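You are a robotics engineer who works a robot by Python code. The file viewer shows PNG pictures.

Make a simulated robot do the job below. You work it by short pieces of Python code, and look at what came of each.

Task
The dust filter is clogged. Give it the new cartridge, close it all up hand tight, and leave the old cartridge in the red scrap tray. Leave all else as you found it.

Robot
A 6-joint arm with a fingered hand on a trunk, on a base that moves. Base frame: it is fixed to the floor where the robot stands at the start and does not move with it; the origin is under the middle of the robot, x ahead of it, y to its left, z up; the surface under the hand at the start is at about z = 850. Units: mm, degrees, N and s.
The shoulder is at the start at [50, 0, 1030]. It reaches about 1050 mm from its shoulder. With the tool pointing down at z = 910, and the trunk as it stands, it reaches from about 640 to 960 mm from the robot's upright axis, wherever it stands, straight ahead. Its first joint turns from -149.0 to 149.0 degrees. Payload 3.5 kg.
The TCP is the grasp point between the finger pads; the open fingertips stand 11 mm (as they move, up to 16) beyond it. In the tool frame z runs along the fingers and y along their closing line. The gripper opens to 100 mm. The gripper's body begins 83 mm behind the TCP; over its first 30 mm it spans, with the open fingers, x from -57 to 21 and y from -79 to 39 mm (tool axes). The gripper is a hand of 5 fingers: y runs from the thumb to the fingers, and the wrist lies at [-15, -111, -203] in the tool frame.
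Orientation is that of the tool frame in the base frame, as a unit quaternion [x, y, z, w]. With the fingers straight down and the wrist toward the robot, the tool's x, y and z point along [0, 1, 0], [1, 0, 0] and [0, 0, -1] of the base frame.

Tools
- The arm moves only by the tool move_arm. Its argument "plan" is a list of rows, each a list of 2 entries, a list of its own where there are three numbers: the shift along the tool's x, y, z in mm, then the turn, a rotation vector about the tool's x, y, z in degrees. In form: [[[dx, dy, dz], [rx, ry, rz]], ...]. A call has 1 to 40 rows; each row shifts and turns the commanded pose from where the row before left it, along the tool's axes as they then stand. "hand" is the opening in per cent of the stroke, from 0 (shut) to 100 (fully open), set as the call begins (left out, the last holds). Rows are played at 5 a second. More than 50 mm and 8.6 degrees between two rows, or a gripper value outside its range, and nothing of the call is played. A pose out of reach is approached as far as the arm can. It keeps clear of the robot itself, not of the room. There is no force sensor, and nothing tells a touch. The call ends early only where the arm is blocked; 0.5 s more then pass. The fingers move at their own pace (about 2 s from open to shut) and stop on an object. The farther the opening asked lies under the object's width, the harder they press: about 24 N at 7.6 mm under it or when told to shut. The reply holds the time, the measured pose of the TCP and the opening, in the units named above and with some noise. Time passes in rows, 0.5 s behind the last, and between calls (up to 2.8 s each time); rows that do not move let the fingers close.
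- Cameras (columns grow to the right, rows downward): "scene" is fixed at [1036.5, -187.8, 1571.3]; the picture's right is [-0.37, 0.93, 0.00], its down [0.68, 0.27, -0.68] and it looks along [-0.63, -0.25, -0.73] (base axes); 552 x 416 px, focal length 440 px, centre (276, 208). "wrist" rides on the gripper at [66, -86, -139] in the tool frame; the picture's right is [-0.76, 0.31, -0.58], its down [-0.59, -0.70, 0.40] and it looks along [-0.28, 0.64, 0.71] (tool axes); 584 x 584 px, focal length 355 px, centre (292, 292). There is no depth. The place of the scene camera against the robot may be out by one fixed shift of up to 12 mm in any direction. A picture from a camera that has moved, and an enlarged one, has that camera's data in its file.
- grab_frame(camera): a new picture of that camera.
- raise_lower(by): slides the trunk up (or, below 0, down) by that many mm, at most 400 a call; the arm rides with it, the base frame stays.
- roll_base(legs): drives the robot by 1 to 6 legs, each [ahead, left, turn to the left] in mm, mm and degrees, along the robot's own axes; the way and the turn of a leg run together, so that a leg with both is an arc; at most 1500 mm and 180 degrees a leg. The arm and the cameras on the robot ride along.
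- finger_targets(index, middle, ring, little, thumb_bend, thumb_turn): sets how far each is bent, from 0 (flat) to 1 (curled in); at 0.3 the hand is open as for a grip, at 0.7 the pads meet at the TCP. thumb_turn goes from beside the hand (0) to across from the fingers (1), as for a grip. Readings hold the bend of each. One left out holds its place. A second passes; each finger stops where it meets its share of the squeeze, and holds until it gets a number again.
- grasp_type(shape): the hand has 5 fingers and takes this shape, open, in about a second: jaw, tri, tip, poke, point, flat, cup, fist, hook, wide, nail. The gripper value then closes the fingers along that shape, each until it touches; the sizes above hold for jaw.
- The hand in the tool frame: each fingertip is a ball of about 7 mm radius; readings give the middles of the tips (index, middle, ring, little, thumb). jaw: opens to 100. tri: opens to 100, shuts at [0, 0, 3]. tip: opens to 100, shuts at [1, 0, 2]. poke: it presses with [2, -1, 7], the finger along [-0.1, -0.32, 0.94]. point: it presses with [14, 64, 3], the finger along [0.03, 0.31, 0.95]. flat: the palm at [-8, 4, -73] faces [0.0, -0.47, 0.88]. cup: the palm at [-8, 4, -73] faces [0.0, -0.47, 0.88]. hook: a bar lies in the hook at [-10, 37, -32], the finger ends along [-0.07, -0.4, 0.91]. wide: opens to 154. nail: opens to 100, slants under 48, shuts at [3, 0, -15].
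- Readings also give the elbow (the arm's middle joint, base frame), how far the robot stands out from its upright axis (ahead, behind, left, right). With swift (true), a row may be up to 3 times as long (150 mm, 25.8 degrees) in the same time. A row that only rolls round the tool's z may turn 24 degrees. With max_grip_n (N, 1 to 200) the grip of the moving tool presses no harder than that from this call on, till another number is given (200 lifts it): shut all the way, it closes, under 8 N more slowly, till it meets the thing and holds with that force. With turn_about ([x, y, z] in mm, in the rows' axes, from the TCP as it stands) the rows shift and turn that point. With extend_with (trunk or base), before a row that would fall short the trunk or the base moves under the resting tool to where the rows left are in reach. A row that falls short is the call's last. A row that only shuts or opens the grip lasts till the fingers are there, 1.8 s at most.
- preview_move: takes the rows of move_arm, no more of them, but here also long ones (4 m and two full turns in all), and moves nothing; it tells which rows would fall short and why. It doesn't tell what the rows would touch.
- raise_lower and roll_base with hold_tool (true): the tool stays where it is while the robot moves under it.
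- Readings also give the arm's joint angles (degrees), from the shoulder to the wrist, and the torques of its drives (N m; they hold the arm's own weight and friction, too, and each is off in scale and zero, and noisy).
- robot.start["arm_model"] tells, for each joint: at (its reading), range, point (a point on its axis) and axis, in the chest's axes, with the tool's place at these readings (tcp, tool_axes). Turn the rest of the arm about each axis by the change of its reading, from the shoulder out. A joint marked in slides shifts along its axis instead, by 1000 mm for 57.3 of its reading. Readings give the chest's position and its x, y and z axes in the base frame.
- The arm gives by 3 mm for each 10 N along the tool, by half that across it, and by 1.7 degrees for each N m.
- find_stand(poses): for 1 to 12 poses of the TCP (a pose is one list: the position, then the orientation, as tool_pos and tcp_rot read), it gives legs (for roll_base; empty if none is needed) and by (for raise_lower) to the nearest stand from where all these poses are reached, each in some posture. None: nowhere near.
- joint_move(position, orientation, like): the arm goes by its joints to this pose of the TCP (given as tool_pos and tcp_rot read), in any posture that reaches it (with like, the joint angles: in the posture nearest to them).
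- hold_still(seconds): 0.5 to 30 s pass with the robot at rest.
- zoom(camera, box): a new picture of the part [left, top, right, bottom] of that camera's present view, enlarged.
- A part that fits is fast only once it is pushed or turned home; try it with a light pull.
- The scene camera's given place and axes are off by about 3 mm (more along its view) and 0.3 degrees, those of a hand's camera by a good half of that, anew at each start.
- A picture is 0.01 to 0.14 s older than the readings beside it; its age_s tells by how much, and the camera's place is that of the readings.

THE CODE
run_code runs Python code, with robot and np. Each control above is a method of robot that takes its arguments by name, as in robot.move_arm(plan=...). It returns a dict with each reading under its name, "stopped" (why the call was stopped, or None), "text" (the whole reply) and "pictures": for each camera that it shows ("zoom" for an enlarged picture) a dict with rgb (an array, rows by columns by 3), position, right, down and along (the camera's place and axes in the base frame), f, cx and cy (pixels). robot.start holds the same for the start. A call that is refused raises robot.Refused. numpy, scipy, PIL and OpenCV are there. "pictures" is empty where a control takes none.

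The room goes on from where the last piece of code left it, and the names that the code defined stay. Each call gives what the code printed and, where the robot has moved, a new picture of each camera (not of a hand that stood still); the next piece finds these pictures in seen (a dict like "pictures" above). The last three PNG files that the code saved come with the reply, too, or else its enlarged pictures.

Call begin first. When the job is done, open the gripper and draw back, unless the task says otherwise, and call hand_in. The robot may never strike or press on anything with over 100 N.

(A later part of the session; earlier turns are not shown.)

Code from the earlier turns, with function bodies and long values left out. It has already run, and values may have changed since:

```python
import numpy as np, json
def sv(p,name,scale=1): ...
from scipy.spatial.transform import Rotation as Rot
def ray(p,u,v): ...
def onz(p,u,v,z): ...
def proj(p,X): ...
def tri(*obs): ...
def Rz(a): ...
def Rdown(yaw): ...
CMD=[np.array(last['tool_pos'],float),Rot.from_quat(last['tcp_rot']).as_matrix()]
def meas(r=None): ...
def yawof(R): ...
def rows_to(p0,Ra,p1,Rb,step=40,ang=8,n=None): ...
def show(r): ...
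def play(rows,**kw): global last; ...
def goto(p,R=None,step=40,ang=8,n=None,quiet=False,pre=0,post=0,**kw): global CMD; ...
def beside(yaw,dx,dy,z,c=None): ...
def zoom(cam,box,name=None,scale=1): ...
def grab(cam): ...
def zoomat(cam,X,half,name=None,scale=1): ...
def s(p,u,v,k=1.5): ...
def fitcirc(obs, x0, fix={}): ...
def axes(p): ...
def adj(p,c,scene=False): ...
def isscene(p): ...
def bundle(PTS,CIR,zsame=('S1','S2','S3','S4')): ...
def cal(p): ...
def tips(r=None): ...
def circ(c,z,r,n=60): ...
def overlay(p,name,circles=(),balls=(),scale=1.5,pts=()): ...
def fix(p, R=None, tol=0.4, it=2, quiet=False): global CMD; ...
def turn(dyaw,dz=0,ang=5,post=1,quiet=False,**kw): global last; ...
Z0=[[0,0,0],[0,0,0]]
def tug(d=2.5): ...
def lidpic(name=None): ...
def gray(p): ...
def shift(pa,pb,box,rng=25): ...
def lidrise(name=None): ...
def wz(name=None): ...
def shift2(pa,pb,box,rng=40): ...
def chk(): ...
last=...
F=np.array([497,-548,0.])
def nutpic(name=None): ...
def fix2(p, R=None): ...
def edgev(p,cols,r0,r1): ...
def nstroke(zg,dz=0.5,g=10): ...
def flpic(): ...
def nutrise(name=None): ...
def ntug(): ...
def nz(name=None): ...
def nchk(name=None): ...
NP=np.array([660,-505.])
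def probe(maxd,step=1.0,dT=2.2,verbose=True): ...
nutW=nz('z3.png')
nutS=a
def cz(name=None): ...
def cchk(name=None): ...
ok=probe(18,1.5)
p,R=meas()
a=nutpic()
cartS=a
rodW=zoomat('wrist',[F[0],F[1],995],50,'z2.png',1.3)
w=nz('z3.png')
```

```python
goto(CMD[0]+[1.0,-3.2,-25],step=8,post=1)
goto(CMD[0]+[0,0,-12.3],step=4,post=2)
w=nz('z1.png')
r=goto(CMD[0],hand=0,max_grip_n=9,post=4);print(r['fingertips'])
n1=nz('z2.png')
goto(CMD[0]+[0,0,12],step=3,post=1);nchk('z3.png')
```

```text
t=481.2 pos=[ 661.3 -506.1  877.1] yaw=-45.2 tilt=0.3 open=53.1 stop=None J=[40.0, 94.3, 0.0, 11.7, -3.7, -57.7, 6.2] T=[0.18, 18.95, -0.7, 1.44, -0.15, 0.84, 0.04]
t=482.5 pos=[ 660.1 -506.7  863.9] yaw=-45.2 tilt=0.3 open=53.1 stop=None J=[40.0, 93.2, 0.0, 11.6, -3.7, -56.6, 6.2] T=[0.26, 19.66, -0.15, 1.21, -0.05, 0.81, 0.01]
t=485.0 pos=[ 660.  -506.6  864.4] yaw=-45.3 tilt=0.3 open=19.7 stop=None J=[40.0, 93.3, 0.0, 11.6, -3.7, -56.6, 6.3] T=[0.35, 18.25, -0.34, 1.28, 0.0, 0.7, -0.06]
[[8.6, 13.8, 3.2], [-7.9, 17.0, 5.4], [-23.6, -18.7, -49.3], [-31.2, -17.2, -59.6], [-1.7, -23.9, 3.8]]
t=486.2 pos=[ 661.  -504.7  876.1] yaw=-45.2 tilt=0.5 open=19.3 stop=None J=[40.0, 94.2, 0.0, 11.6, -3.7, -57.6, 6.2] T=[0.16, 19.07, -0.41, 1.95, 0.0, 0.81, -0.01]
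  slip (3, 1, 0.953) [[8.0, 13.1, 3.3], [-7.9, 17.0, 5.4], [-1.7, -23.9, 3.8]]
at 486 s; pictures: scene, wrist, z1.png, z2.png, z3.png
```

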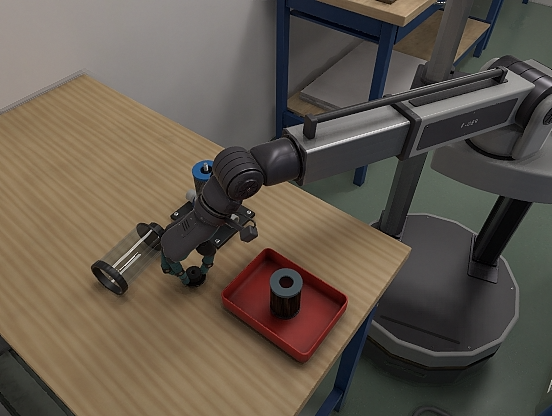

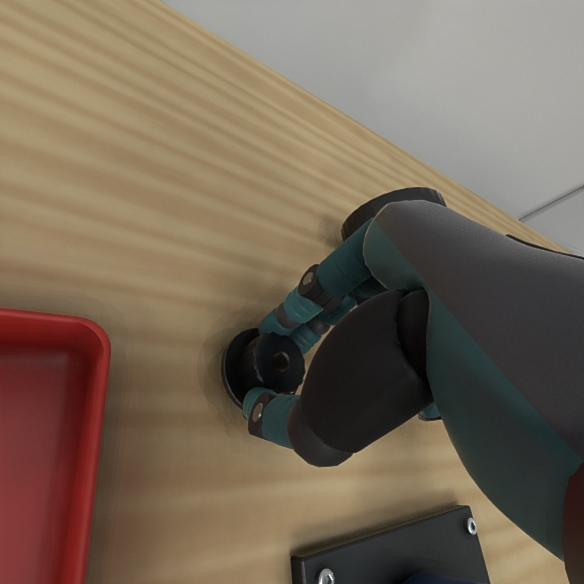

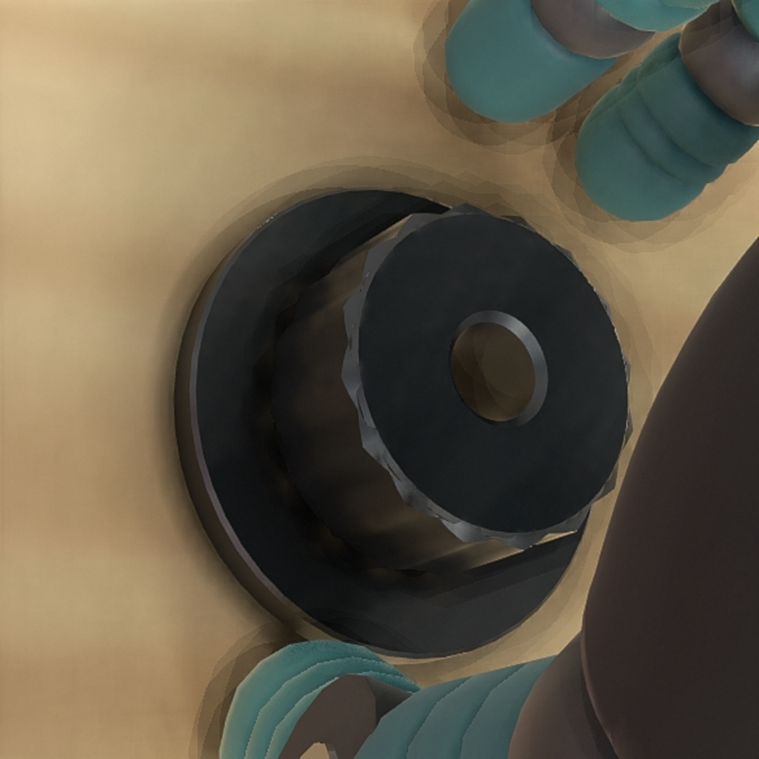

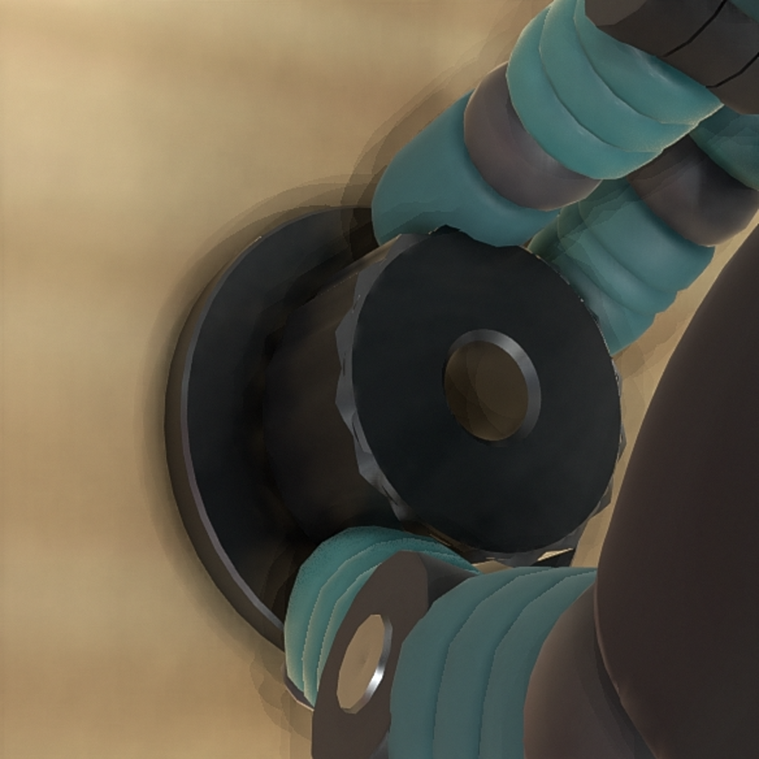

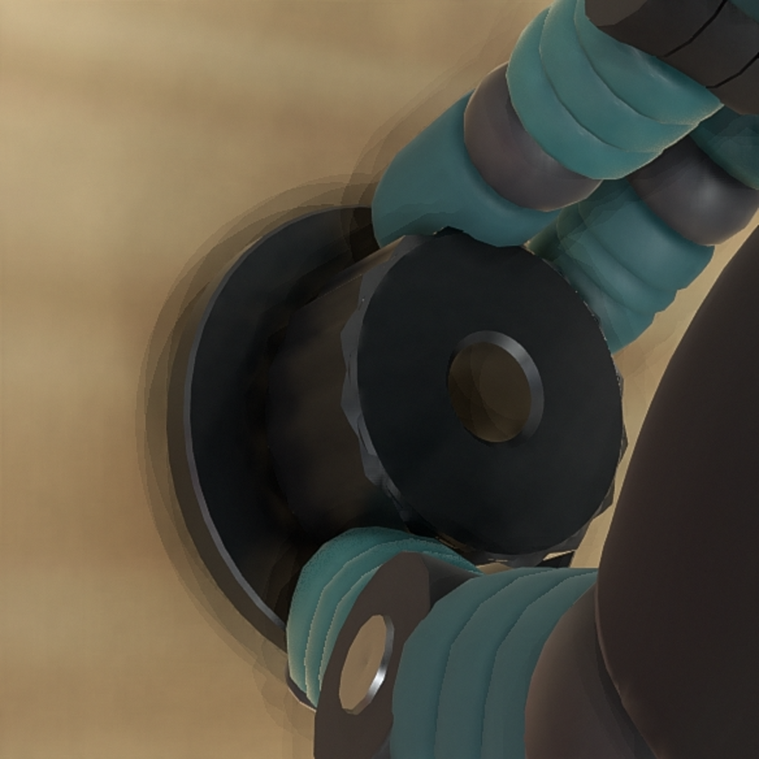

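```python
p,R=meas();w=nz();X=onz(cal(w),496/1.3,386/1.3,p[2]+3.7);off=R.T@(X-p);print('nut top in tool',off)
goto([NP[0],NP[1],1045],step=10,quiet=True);nchk()
tgt=F-Rdown(-45)[:,0]*off[0]-Rdown(-45)[:,1]*off[1]
goto([tgt[0],tgt[1],1045],step=10,post=1);nchk()
goto([tgt[0],tgt[1],1027],step=5,post=2);nchk()
print(tgt)
p,R=meas();zt=p[2]+3.7
a=zoom('scene',[175,140,241,190]);overlay(a,'z1.png',[circ(F,989.2,28),circ(F,zt,14.15),circ(F,zt-15,22)],(),1.8,[[F[0],F[1],zt]])
w=zoom('wrist',[175,295,325,445]);overlay(w,'z2.png',[circ(F,989.2,28),circ(F,zt,14.15),circ(F,zt-15,22)],(),1.5,[[F[0],F[1],zt]])
```

```text
nut top in tool [-4.31 -2.36 -3.69]
  slip (5, 3, 0.741) [[8.0, 13.1, 3.3], [-7.9, 17.0, 5.4], [-1.7, -23.9, 3.8]]
t=493.8 pos=[ 498.3 -544.1 1042.8] yaw=-45.2 tilt=0.3 open=19.3 stop=None J=[52.8, 109.8, 0.0, 8.8, 4.8, -73.3, -7.4] T=[-0.04, 16.46, -0.56, 8.88, 0.01, 0.71, 0.08]
  slip (6, 3, 0.72) [[8.0, 13.1, 3.3], [-7.9, 17.0, 5.4], [-1.7, -23.9, 3.8]]
t=495.1 pos=[ 500.3 -543.3 1024.2] yaw=-45.2 tilt=0.3 open=19.3 stop=None J=[52.8, 108.3, 0.0, 8.6, 4.8, -71.9, -7.5] T=[0.34, 17.72, -0.51, 8.5, 0.07, 0.75, 0.01]
  slip (6, 3, 0.699) [[8.0, 13.1, 3.3], [-7.9, 17.0, 5.4], [-1.7, -23.9, 3.8]]
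[ 501.71 -546.62    0.  ]
at 495 s; pictures: scene, wrist, z1.png, z2.png
```

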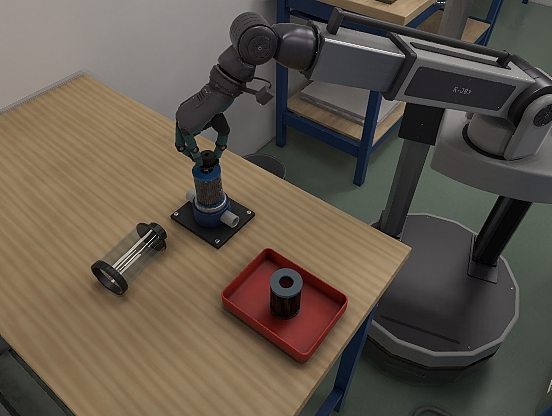

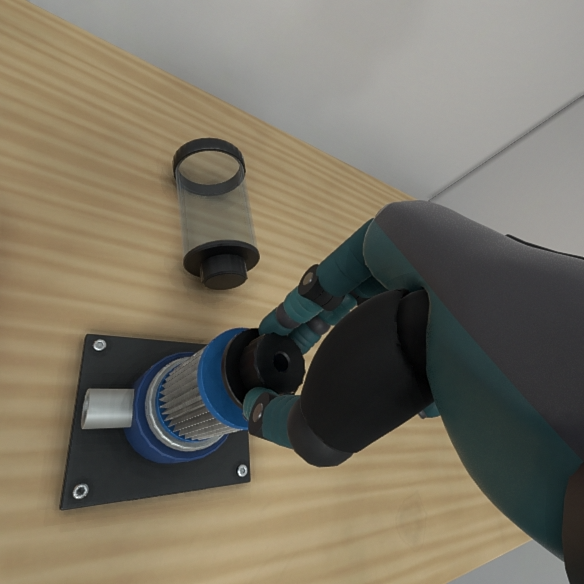

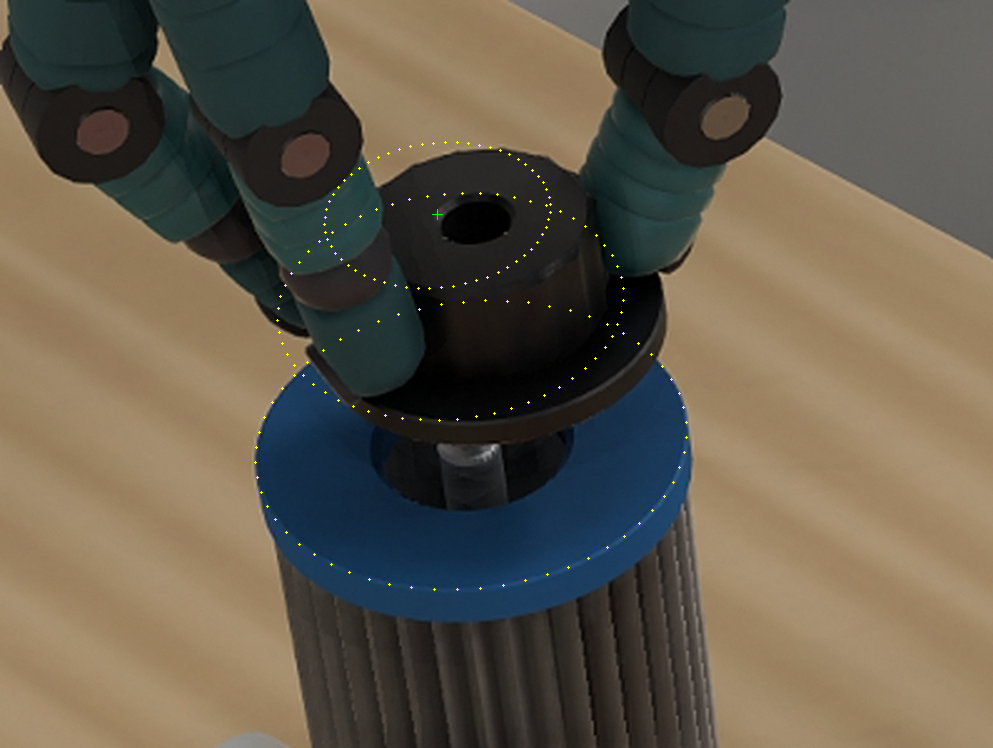

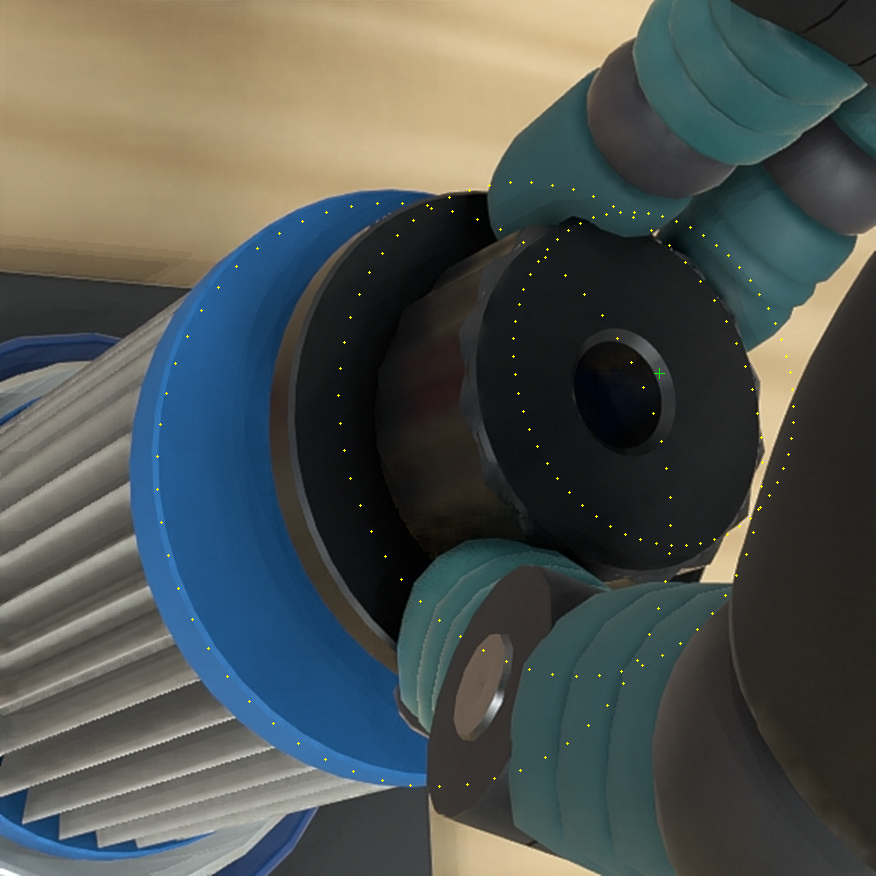

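```python
def relcam(pic,pts,k,z=989.2,r=27.9):
    q=cal(pic);c,e=fitcirc([(q,pts,k)],[F[0],F[1],z,r],{2:z,3:r})
    q=dict(q);q['position']=q['position']+np.array([F[0]-c[0],F[1]-c[1],0]);print(' cap',c,e);return q
qa=relcam(a,[(256,462),(688,428),(450,589),(330,560),(610,548),(290,385)],1.8)
qw=relcam(w,[(153,470),(190,305),(390,190),(290,213),(215,665),(320,760)],1.5)
X,e=tri((qa,476/1.8,219/1.8),(qw,624/1.5,392/1.5));print(X,e)
print('flange',fitcirc([(qa,[(665,300),(500,423),(620,382),(380,405)],1.8),(qw,[(293,420),(330,275),(420,205),(320,555),(390,640)],1.5)],[497,-548,1012,22],{3:22}))
d=np.array([F[0]-X[0],F[1]-X[1],0]);print(d)
goto(CMD[0]+d,step=2,post=3)
zt=X[2]
a=zoom('scene',[175,140,241,190]);overlay(a,'z1.png',[circ(F,989.2,28),circ(F,zt,14.15),circ(F,zt-15,22)],(),1.8,[[F[0],F[1],zt]])
w=zoom('wrist',[175,295,325,445]);overlay(w,'z2.png',[circ(F,989.2,28),circ(F,zt,14.15),circ(F,zt-15,22)],(),1.5,[[F[0],F[1],zt]])
```

```text
cap [ 496.9 -547.7  989.2   27.9] 0.2
 cap [ 498.1 -547.2  989.2   27.9] 0.43
[ 495.3 -544.3 1027.5] [0.5, 0.5]
flange (array([ 495.5, -543.9, 1012.3,   22. ]), 0.45)
[ 1.7 -3.7  0. ]
t=496.4 pos=[ 500.9 -547.9 1023.1] yaw=-45.2 tilt=0.3 open=19.3 stop=None J=[52.9, 108.2, 0.0, 8.8, 4.8, -71.7, -7.6] T=[0.51, 16.94, -0.34, 8.27, 0.15, 0.81, -0.03]
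at 496 s; pictures: scene, wrist, z1.png, z2.png
```

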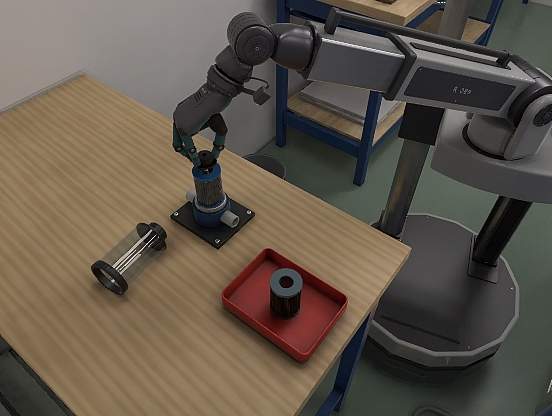

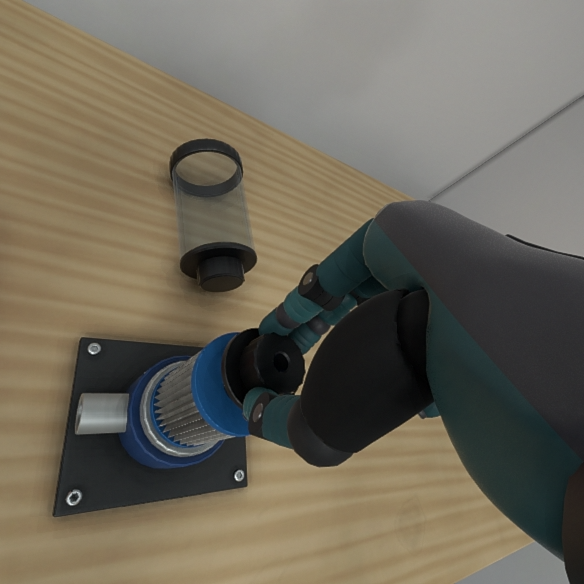

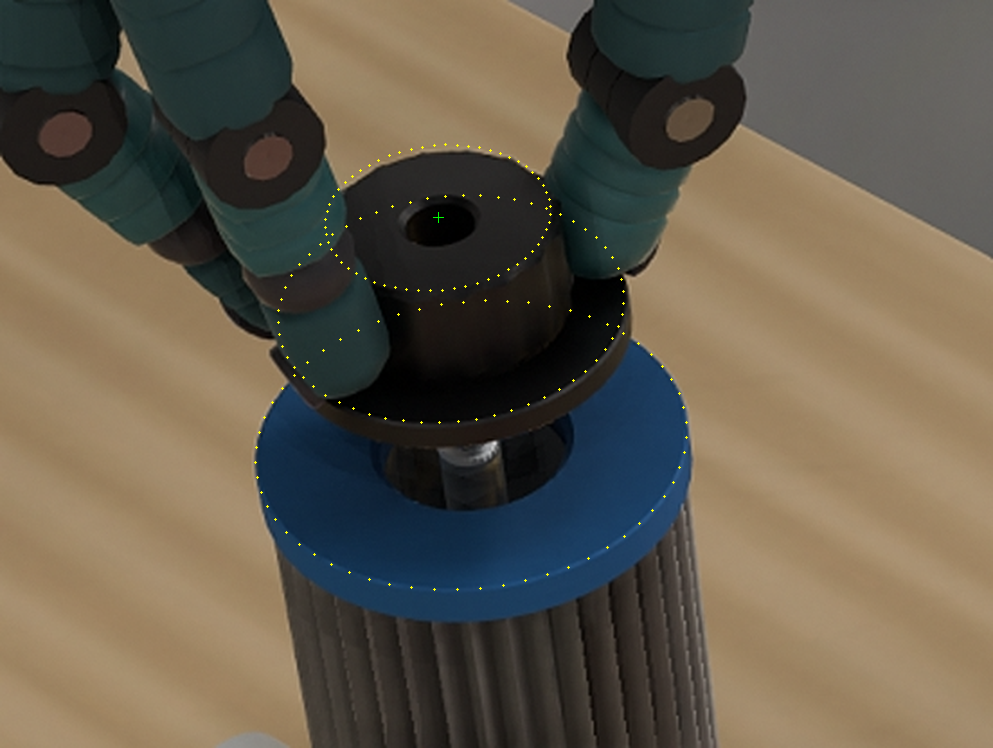

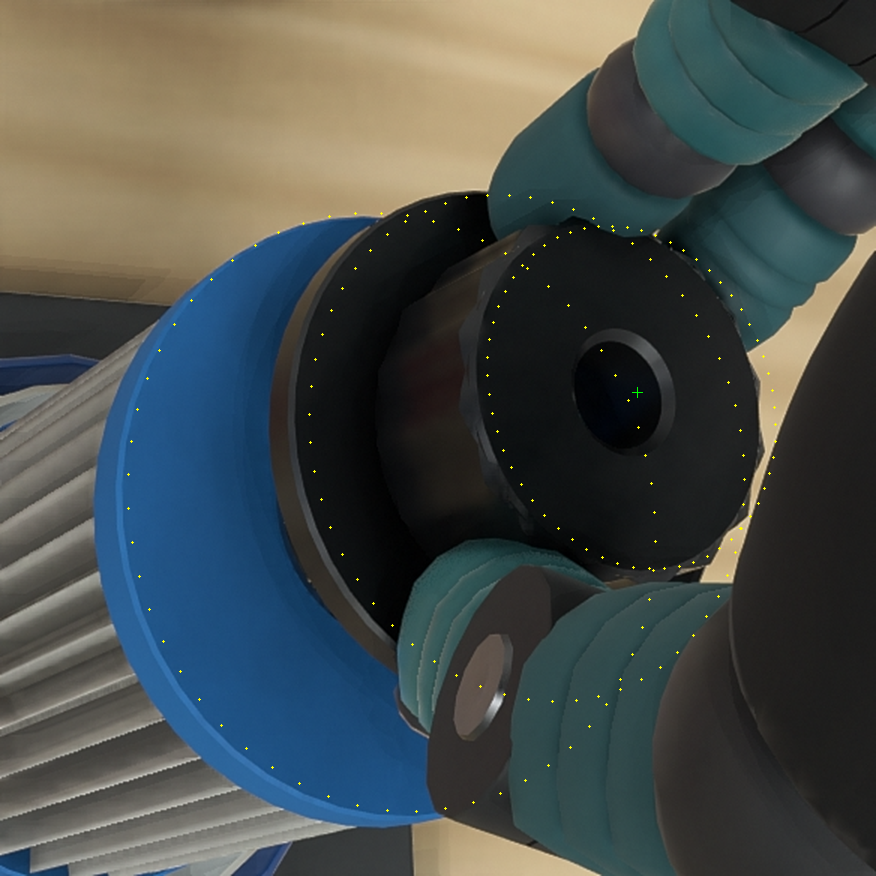

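```python
goto(CMD[0]+[-0.2,-0.2,0],post=1,quiet=True)
zstart=CMD[0][2]
ok=probe(18,1.0,dT=1.8);print(ok,'went',zstart-CMD[0][2])
a=zoom('scene',[175,140,241,190]);overlay(a,'z1.png',[circ(F,989.2,28),circ(F,1013.8,14.15),circ(F,998.8,22)],(),1.8,[[F[0],F[1],1013.8]])
w=zoom('wrist',[175,295,325,445],'z2.png',1.5)
```

```text
cmd 1026.0 pos [501.3, -549.5, 1023.3] T [0.5, 16.83, -0.03, 8.15, 0.11, 0.75, -0.03]
  cmd 1025.0 pos [500.7, -547.2, 1021.7] T [0.49, 17.32, -0.33, 8.43, 0.11, 0.8, -0.02]
  cmd 1024.0 pos [500.3, -547.2, 1020.6] T [0.39, 17.24, -0.26, 8.67, 0.03, 0.78, 0.03]
  cmd 1023.0 pos [499.3, -549.0, 1019.6] T [0.25, 16.67, 0.08, 7.99, 0.11, 0.68, 0.01]
  cmd 1022.0 pos [499.7, -549.1, 1019.2] T [-0.3, 15.15, -0.06, 6.94, 0.34, 0.48, 0.06]
True went 5.0
at 500 s; pictures: scene, wrist, z1.png, z2.png
```

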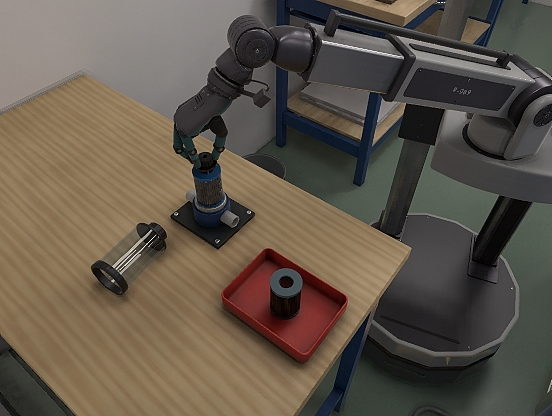

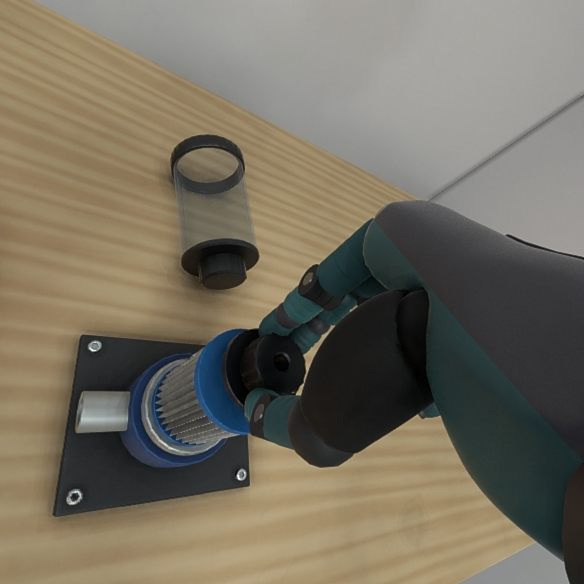

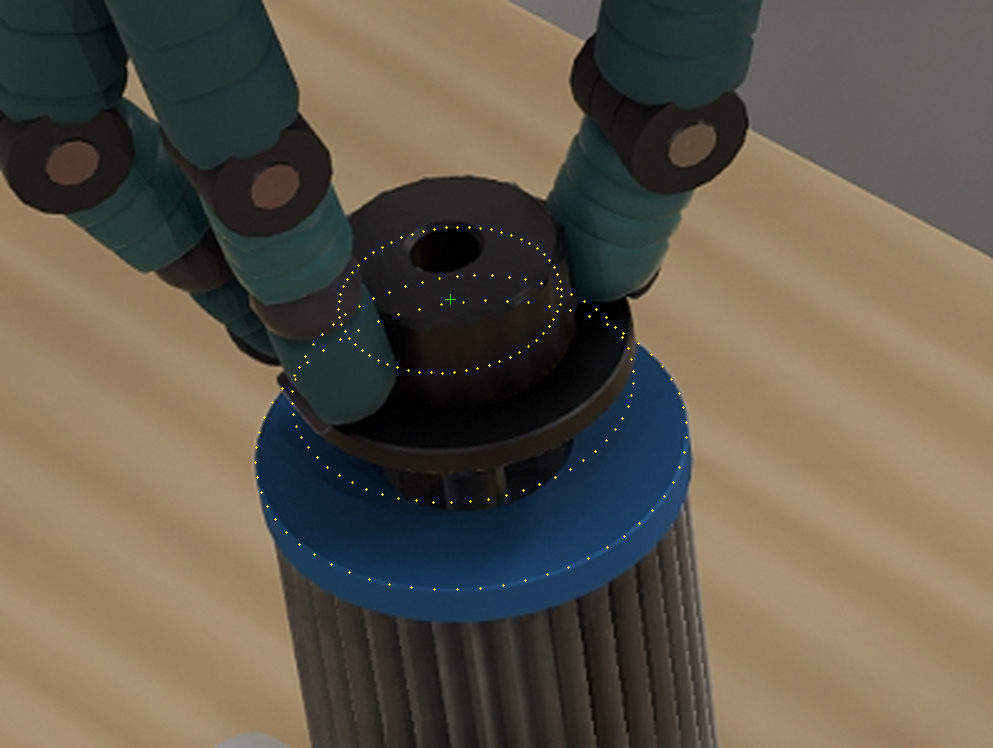

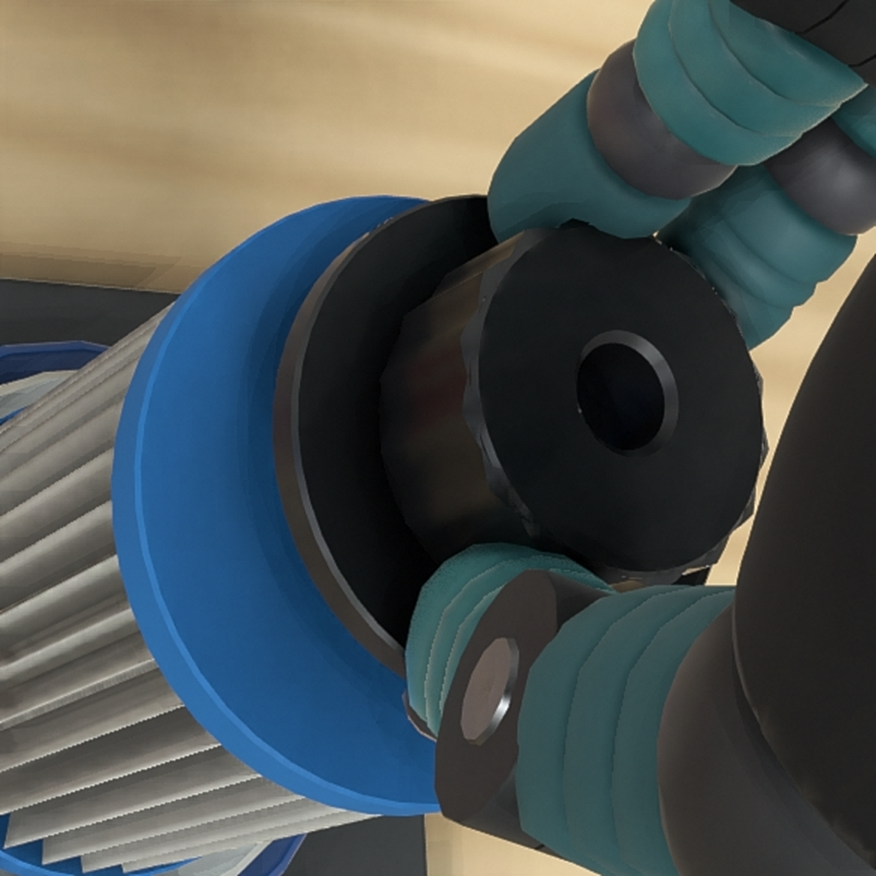

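```python
AM=robot.start['arm_model']
def fk(J):
    pts=[np.array(x,float) for x in AM['point']];ax=[np.array(x,float) for x in AM['axis']];t=np.array(AM['tcp'],float);Rt=np.array(AM['tool_axes'],float).T
    for i in range(7):
        if np.linalg.norm(ax[i])<0.5: continue
        d=J[i]-AM['at'][i]
        if AM['slides'][i]:
            sh=ax[i]*d*1000/57.3
            for j in range(i+1,7): pts[j]=pts[j]+sh
            t=t+sh
        else:
            Q=Rot.from_rotvec(ax[i]/np.linalg.norm(ax[i])*d,degrees=True).as_matrix()
            for j in range(i+1,7): pts[j]=pts[i]+Q@(pts[j]-pts[i]);ax[j]=Q@ax[j]
            t=pts[i]+Q@(t-pts[i]);Rt=Q@Rt
    return pts,ax,t,Rt
def jac(J):
    pts,ax,t,Rt=fk(J);M=np.zeros((7,6))
    for i in range(7):
        if AM['slides'][i]: M[i,:3]=ax[i]
        else: M[i,:3]=np.cross(ax[i],(t-pts[i])/1000);M[i,3:]=ax[i]
    return M
SIG=np.array([0.3,0.3,1e3,0.35,0.05,0.05,0.04])
def Tavg(n=4):
    global last
    Ts=[]
    for i in range(n):
        last=robot.hold_still(seconds=0.5);Ts.append(last['joint torques'])
    return np.mean(Ts,0)
def force(T,T0,full=False):
    M=jac(last['joint angles']);M=M if full else M[:,:3]
    return -np.linalg.lstsq(M/SIG[:,None],(np.array(T)-T0)/SIG,rcond=None)[0]
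T0=np.mean([[0.5,16.83,-0.03,8.15,0.11,0.75,-0.03],[0.49,17.32,-0.33,8.43,0.11,0.8,-0.02],[0.39,17.24,-0.26,8.67,0.03,0.78,0.03],[0.51,16.94,-0.34,8.27,0.15,0.81,-0.03]],0)
T=Tavg();print(T,force(T,T0),force(T,T0,True))
qa=relcam(a,[(256,462),(688,428),(450,589),(330,560),(610,548),(270,410)],1.8)
qw=relcam(w,[(135,480),(175,310),(380,197),(280,220),(200,680),(320,785)],1.5)
X,e=tri((qa,447/1.8,247/1.8),(qw,628/1.5,393/1.5));print(X,e)
print('flange',fitcirc([(qa,[(633,322),(460,449),(585,410),(340,432)],1.8),(qw,[(295,420),(333,278),(425,208),(323,558),(393,643)],1.5)],[497,-548,1012,22],{3:22}))
qa2=relcam(cartS,[(298,227),(615,205),(445,323),(350,295),(570,286),(470,111)],1.8)
qw2=relcam(rodW,[(275,14),(622,400),(330,739),(500,108),(540,620),(80,100),(130,685)],1.3)
print('rod',tri((qa2,444/1.8,151/1.8),(qw2,414/1.3,316/1.3)))
```

```text
[-0.29 15.8  -0.23  6.89  0.41  0.45  0.09] [-0.71 -1.53  1.68] [-0.28 -1.41  1.89 -0.02  0.14  0.03]
 cap [ 496.8 -547.8  989.2   27.9] 0.19
 cap [ 496.5 -547.7  989.2   27.9] 0.22
[ 496.7 -548.3 1022.7] [0.6, 0.6]
flange (array([ 496.8, -548.2, 1007.1,   22. ]), 0.36)
 cap [ 496.6 -547.6  989.2   27.9] 0.49
 cap [ 497.2 -547.6  989.2   27.9] 0.28
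rod (array([ 496.9, -549.2, 1003.5]), [0.1, 0.1])
at 502 s; pictures: scene, wrist
```

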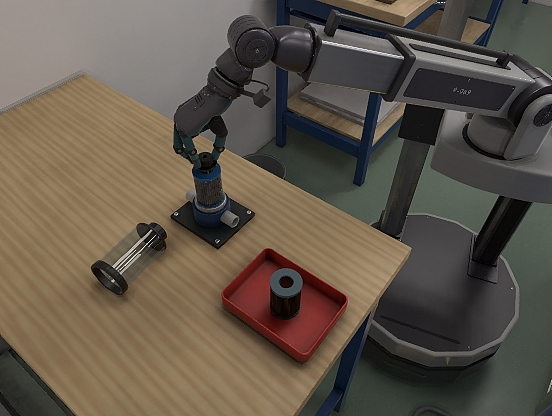

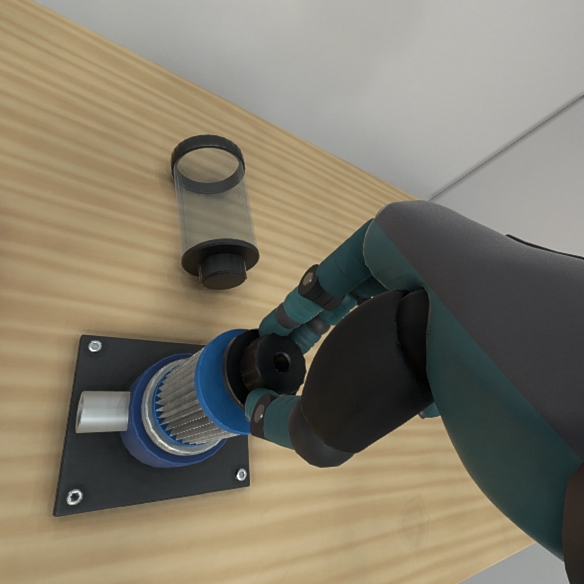

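```python
goto(CMD[0]+[-0.3,-0.9,0],post=2,quiet=True)
T=Tavg(2);print(force(T,T0))
for i in range(14):
    r=goto(CMD[0]+[0,0,-1],post=1,quiet=True)
    T=np.mean([r['joint torques'],Tavg(1)],0);f=force(T,T0)
    print(round(CMD[0][2],1),last['tool_pos'],f)
    if f[2]>3.0: break
    if np.hypot(f[0],f[1])>1.2:
        goto(CMD[0]+np.array([f[0],f[1],0])*0.15,quiet=True)
a=zoom('scene',[175,140,241,190]);overlay(a,'z1.png',[circ(F,989.2,28),circ(F,1013.8,14.15),circ(F,998.8,22)],(),1.8,[[F[0],F[1],1013.8]])
w=zoom('wrist',[175,295,325,445],'z2.png',1.5)
```

```text
[-0.07 -0.52 -0.2 ]
1021.0 [499.6, -549.3, 1018.0] [-0.43 -0.39  0.29]
1020.0 [500.3, -548.9, 1017.3] [ 0.12 -0.35 -0.34]
1019.0 [500.3, -549.0, 1017.3] [-0.02 -0.19 -0.26]
1018.0 [501.2, -548.5, 1013.4] [ 0.25 -1.72  0.56]
1017.0 [501.1, -548.7, 1013.3] [ 0.17 -0.74  0.09]
1016.0 [499.8, -549.7, 1013.3] [-0.11  0.09  0.07]
1015.0 [500.6, -549.1, 1011.1] [-0.44 -0.99 -0.12]
1014.0 [500.6, -549.1, 1011.1] [-0.5  -1.1  -0.16]
1013.0 [499.7, -549.5, 1010.4] [ 0.19 -0.84  2.82]
1012.0 [499.7, -549.5, 1010.4] [ 0.32 -0.63  4.9 ]
at 514 s; pictures: scene, wrist, z1.png, z2.png
```

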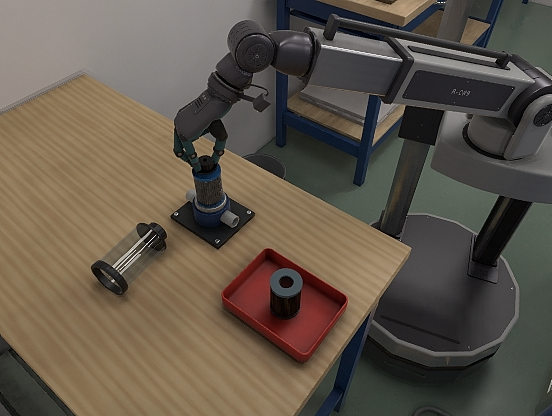

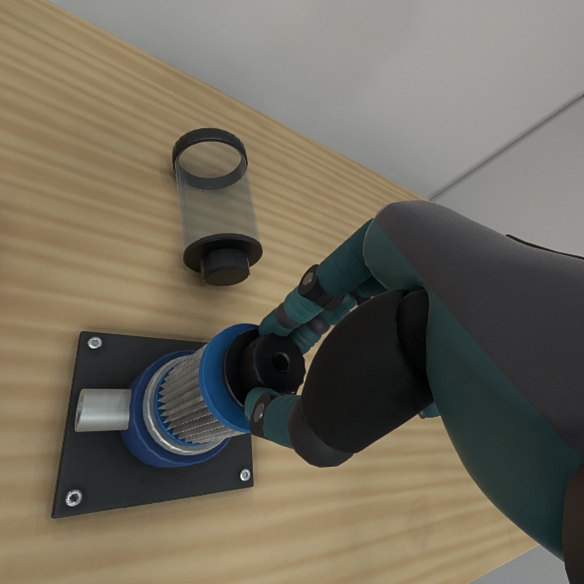

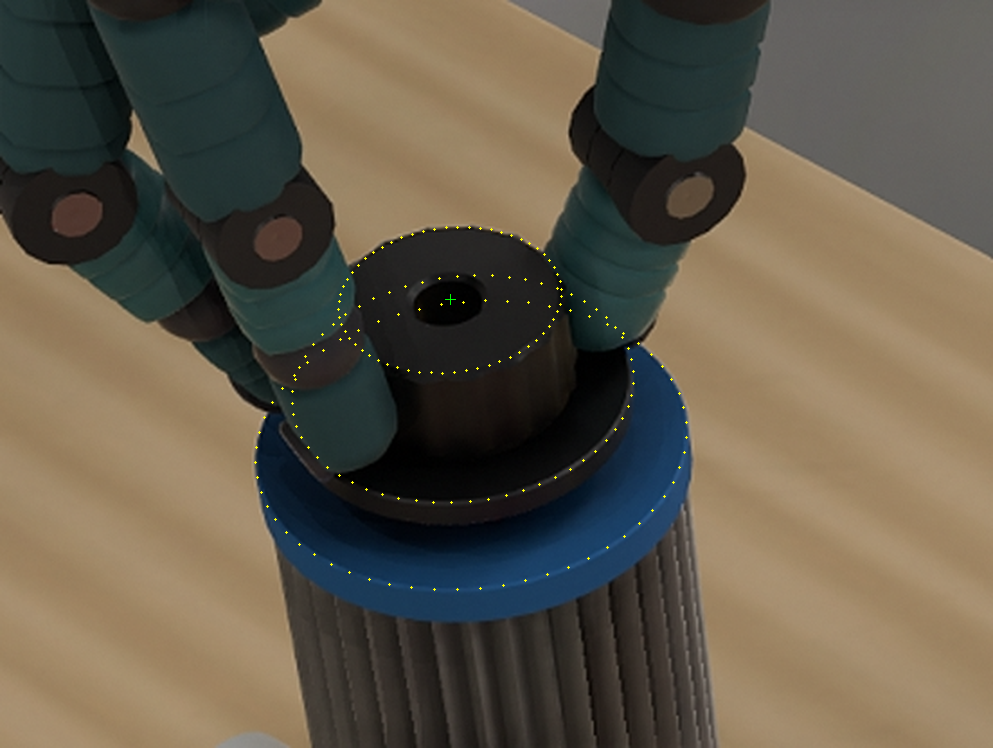

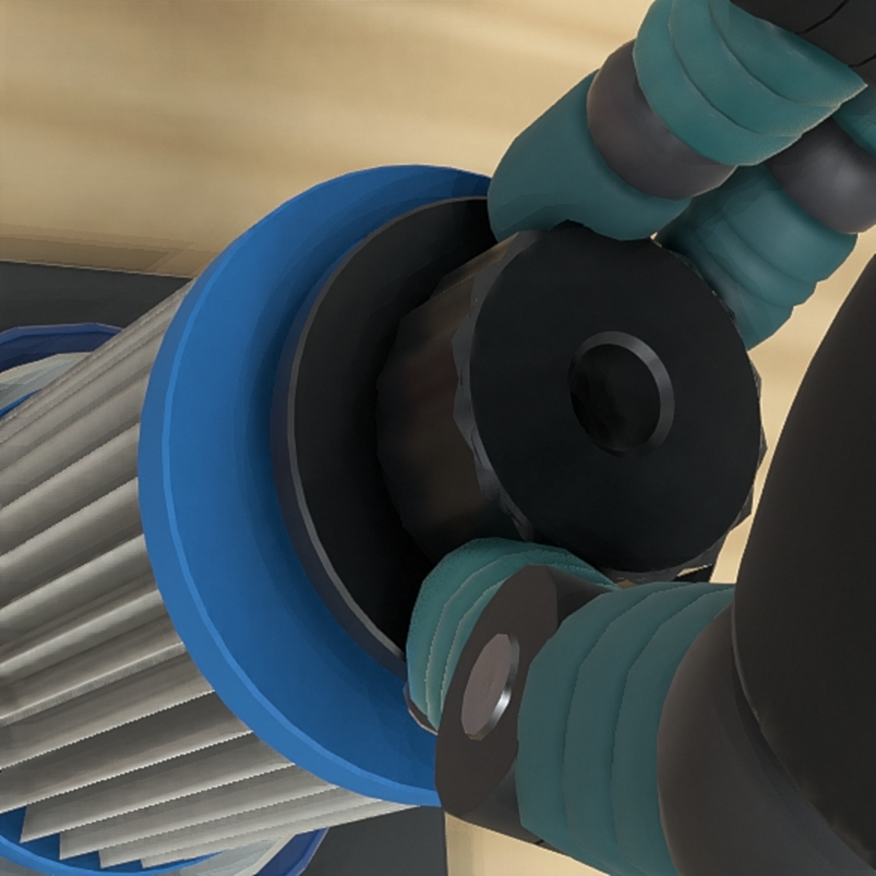

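```python
def turnc(dyaw,c,dz=0,ang=5,post=1,quiet=False,**kw):
    # turn about a vertical axis through tool point c
    c=np.array([c[0],c[1],0.]);R=Rz(dyaw)@CMD[1];n=int(np.ceil(abs(dyaw)/ang))
    rows=[[[0,0,-dz/n],[0,0,-dyaw/n]]]*n+[Z0]*post
    r=play(rows,turn_about=[float(x) for x in c],**kw)
    if r['stopped']: print('STOPPED',r['text']);CMD[:]=list(meas(r))
    else: CMD[:]=[CMD[0]+CMD[1]@c-R@c+[0,0,dz],R]
    if not quiet: show(r);print('   tips',[r['fingertips'][i] for i in (0,1,4)])
    return r
turnc(-35,(-1.4,-2.8),dz=0,ang=4)
turnc(-40,(-1.4,-2.8),dz=-0.2,ang=4)
p0=nutpic('z1.png');print(nutrise())
r=goto(CMD[0]+[0,0,4],n=3,post=2);p1=nutpic('z2.png');print(nutrise())
goto(CMD[0]-[0,0,2.5],n=2,post=1)
```

```text
t=516.5 pos=[ 499.3 -550.3 1010.9] yaw=-80.1 tilt=0.2 open=19.7 stop=None J=[46.9, 106.8, 0.0, 8.8, -19.7, -75.3, 32.9] T=[0.15, 15.16, -0.49, 6.8, -0.37, 0.4, 0.07]
   tips [[8.3, 13.4, 3.0], [-7.8, 16.7, 4.0], [-2.1, -23.6, 3.4]]
t=518.8 pos=[ 496.  -551.3 1009.8] yaw=-120.0 tilt=0.1 open=19.5 stop=None J=[42.3, 105.4, 0.0, 11.9, -36.3, -95.0, 71.1] T=[-0.23, 16.65, -0.46, 9.76, -0.55, 0.89, 0.2]
   tips [[8.1, 12.3, 3.2], [-9.6, 17.1, 3.9], [-3.4, -23.5, 3.0]]
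6.75
t=519.8 pos=[ 496.1 -551.1 1010.2] yaw=-120.1 tilt=0.0 open=19.2 stop=None J=[42.3, 105.5, 0.0, 11.9, -36.2, -95.1, 71.0] T=[0.09, 20.95, -0.55, 11.71, -1.1, 1.26, 0.18]
7.08
t=520.5 pos=[ 496.1 -551.1 1010.1] yaw=-120.1 tilt=0.2 open=19.2 stop=None J=[42.3, 105.4, 0.0, 11.9, -36.3, -95.1, 71.1] T=[-0.75, 18.38, 0.12, 10.86, -0.48, 1.11, 0.2]
at 521 s; pictures: scene, wrist, z1.png, z2.png
```

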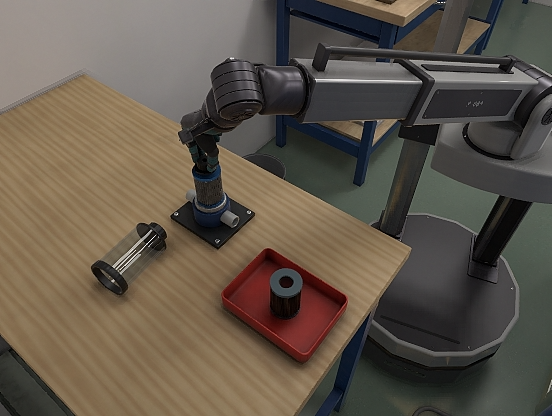

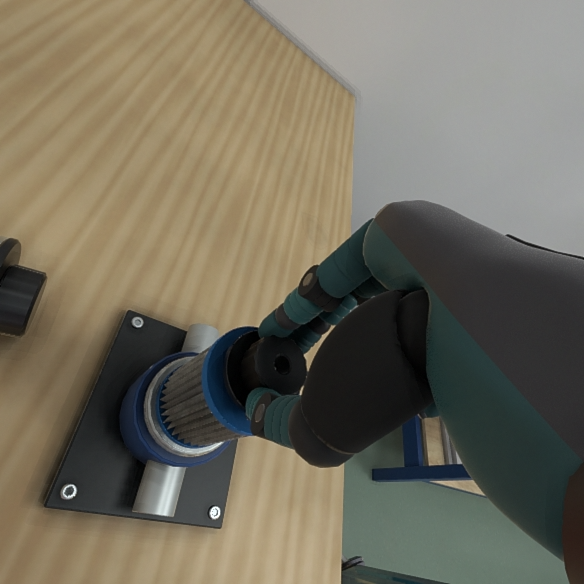

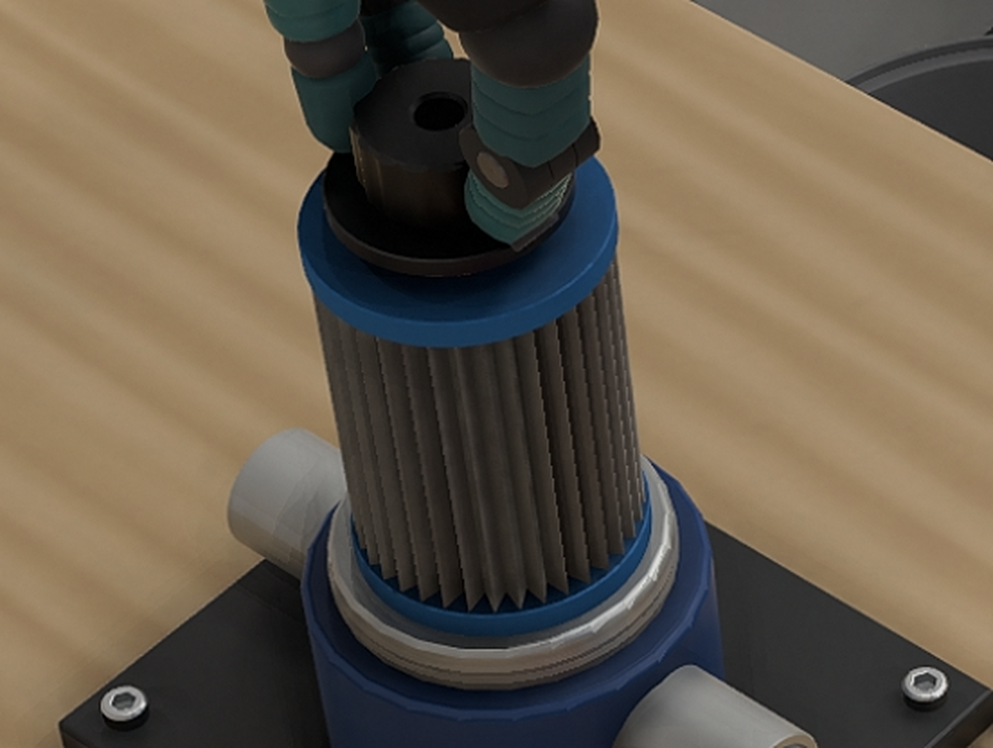

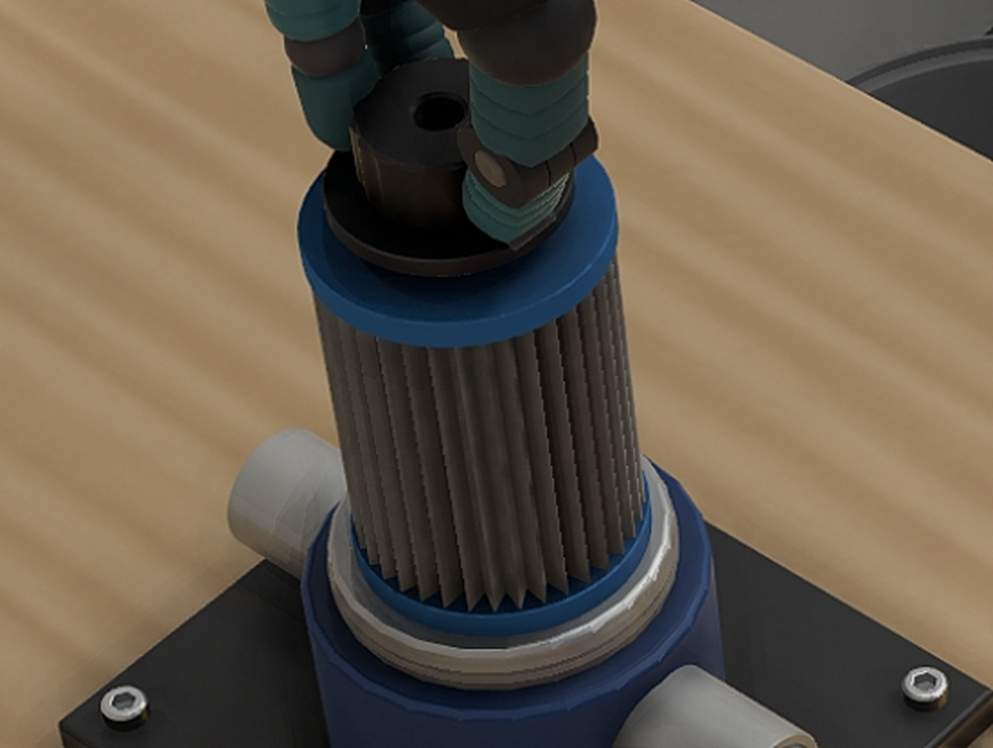

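```python
def resync(n=6,d=4):
    ds=[];rs=[];p0=CMD[0].copy()
    for i in range(n):
        goto(p0+[0,0,d*((i+1)%2)],post=1,quiet=True);p,R=meas();ds.append(p-CMD[0]);rs.append(Rot.from_matrix(CMD[1].T@R).as_rotvec(degrees=True))
    dm=np.mean(ds,0);rm=np.mean(rs,0);print('resync',dm,np.std(ds,0),rm)
    CMD[:]=[CMD[0]+dm,CMD[1]@Rot.from_rotvec(rm,degrees=True).as_matrix()]
goto(CMD[0],hand=52,post=4)
print('rise',nutrise())
resync()
F=np.array([497,-548.2,0.])
def over(yaw,z,cy=-1.5):
    R=Rdown(yaw);p=F-R[:,1]*cy;p[2]=z;return p,R
nr=nutrise();print(nr)
nr=4.7
def cw_stroke(nr,g=10,da=115,ang=6):
    goto(*over(-120,1007.5+nr),post=0,quiet=True)
    turnc(115,(0,-1.5),ang=8,quiet=True)
    goto(CMD[0]-[0,0,0.7],hand=0,max_grip_n=g,post=3,quiet=True)
    turnc(-da,(0,-1.5),dz=-0.4,ang=ang)
    goto(CMD[0],hand=52,post=3,quiet=True)
    return nutrise()
for k in range(5):
    m=cw_stroke(nr);nr-=0.4;print('rise',m,round(nr,2))
nutpic('z1.png');n1=zoom('wrist',[190,290,330,430],'z2.png',1.3)
```

```text
t=522.9 pos=[ 497.  -550.9 1010.4] yaw=-120.0 tilt=0.1 open=52.1 stop=None J=[42.3, 105.4, 0.0, 11.9, -36.1, -95.0, 71.1] T=[0.44, 17.99, -0.18, 6.49, -0.77, 0.34, 0.03]
rise 4.8
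resync [-3.07  3.07 -3.6 ] [0.49 0.45 0.89] [0.03 0.17 0.02]
4.8
t=537.4 pos=[ 495.  -545.8 1013.1] yaw=-120.0 tilt=0.3 open=21.2 stop=None J=[42.3, 105.6, 0.0, 11.9, -35.9, -95.6, 70.8] T=[0.28, 17.8, -0.67, 17.37, -0.79, 2.54, 0.46]
   tips [[7.8, 16.1, 4.7], [-9.1, 13.8, 2.5], [-0.4, -21.6, 2.4]]
rise 4.4 4.3
t=550.2 pos=[ 494.5 -548.9 1012.8] yaw=-120.0 tilt=0.1 open=19.0 stop=None J=[42.3, 105.6, 0.0, 11.8, -36.2, -95.3, 70.9] T=[-0.5, 18.64, 0.01, 15.3, -0.66, 2.02, 0.4]
   tips [[7.7, 15.1, 3.8], [-9.0, 12.0, 4.2], [-1.2, -22.8, 3.1]]
rise 4.02 3.9
t=563.3 pos=[ 494.7 -550.  1012.5] yaw=-120.4 tilt=0.3 open=19.2 stop=None J=[42.3, 105.6, 0.0, 11.9, -36.3, -95.6, 71.1] T=[-0.59, 19.43, -0.49, 12.74, -0.65, 1.42, 0.25]
   tips [[9.4, 13.4, 4.0], [-8.8, 12.4, 3.8], [-0.5, -22.8, 2.8]]
rise 3.63 3.5
t=575.9 pos=[ 494.  -546.9 1011.6] yaw=-119.9 tilt=0.6 open=24.3 stop=None J=[42.3, 105.6, 0.0, 11.9, -35.9, -95.6, 70.5] T=[-1.39, 19.19, 0.03, 21.61, -0.67, 3.52, 0.66]
   tips [[8.4, 29.3, 4.0], [-10.6, 13.0, 3.8], [-1.6, -19.5, 1.6]]
rise 3.28 3.1
t=589.2 pos=[ 496.2 -549.6 1011.8] yaw=-120.0 tilt=0.4 open=21.4 stop=None J=[42.4, 105.6, 0.0, 11.9, -36.0, -95.5, 70.7] T=[-0.61, 18.97, -0.1, 14.47, -0.66, 2.0, 0.28]
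   tips [[7.8, 14.5, 3.4], [-9.3, 12.8, 3.1], [-1.4, -22.9, 2.9]]
rise 2.89 2.7
at 591 s; pictures: scene, wrist, z1.png, z2.png
```

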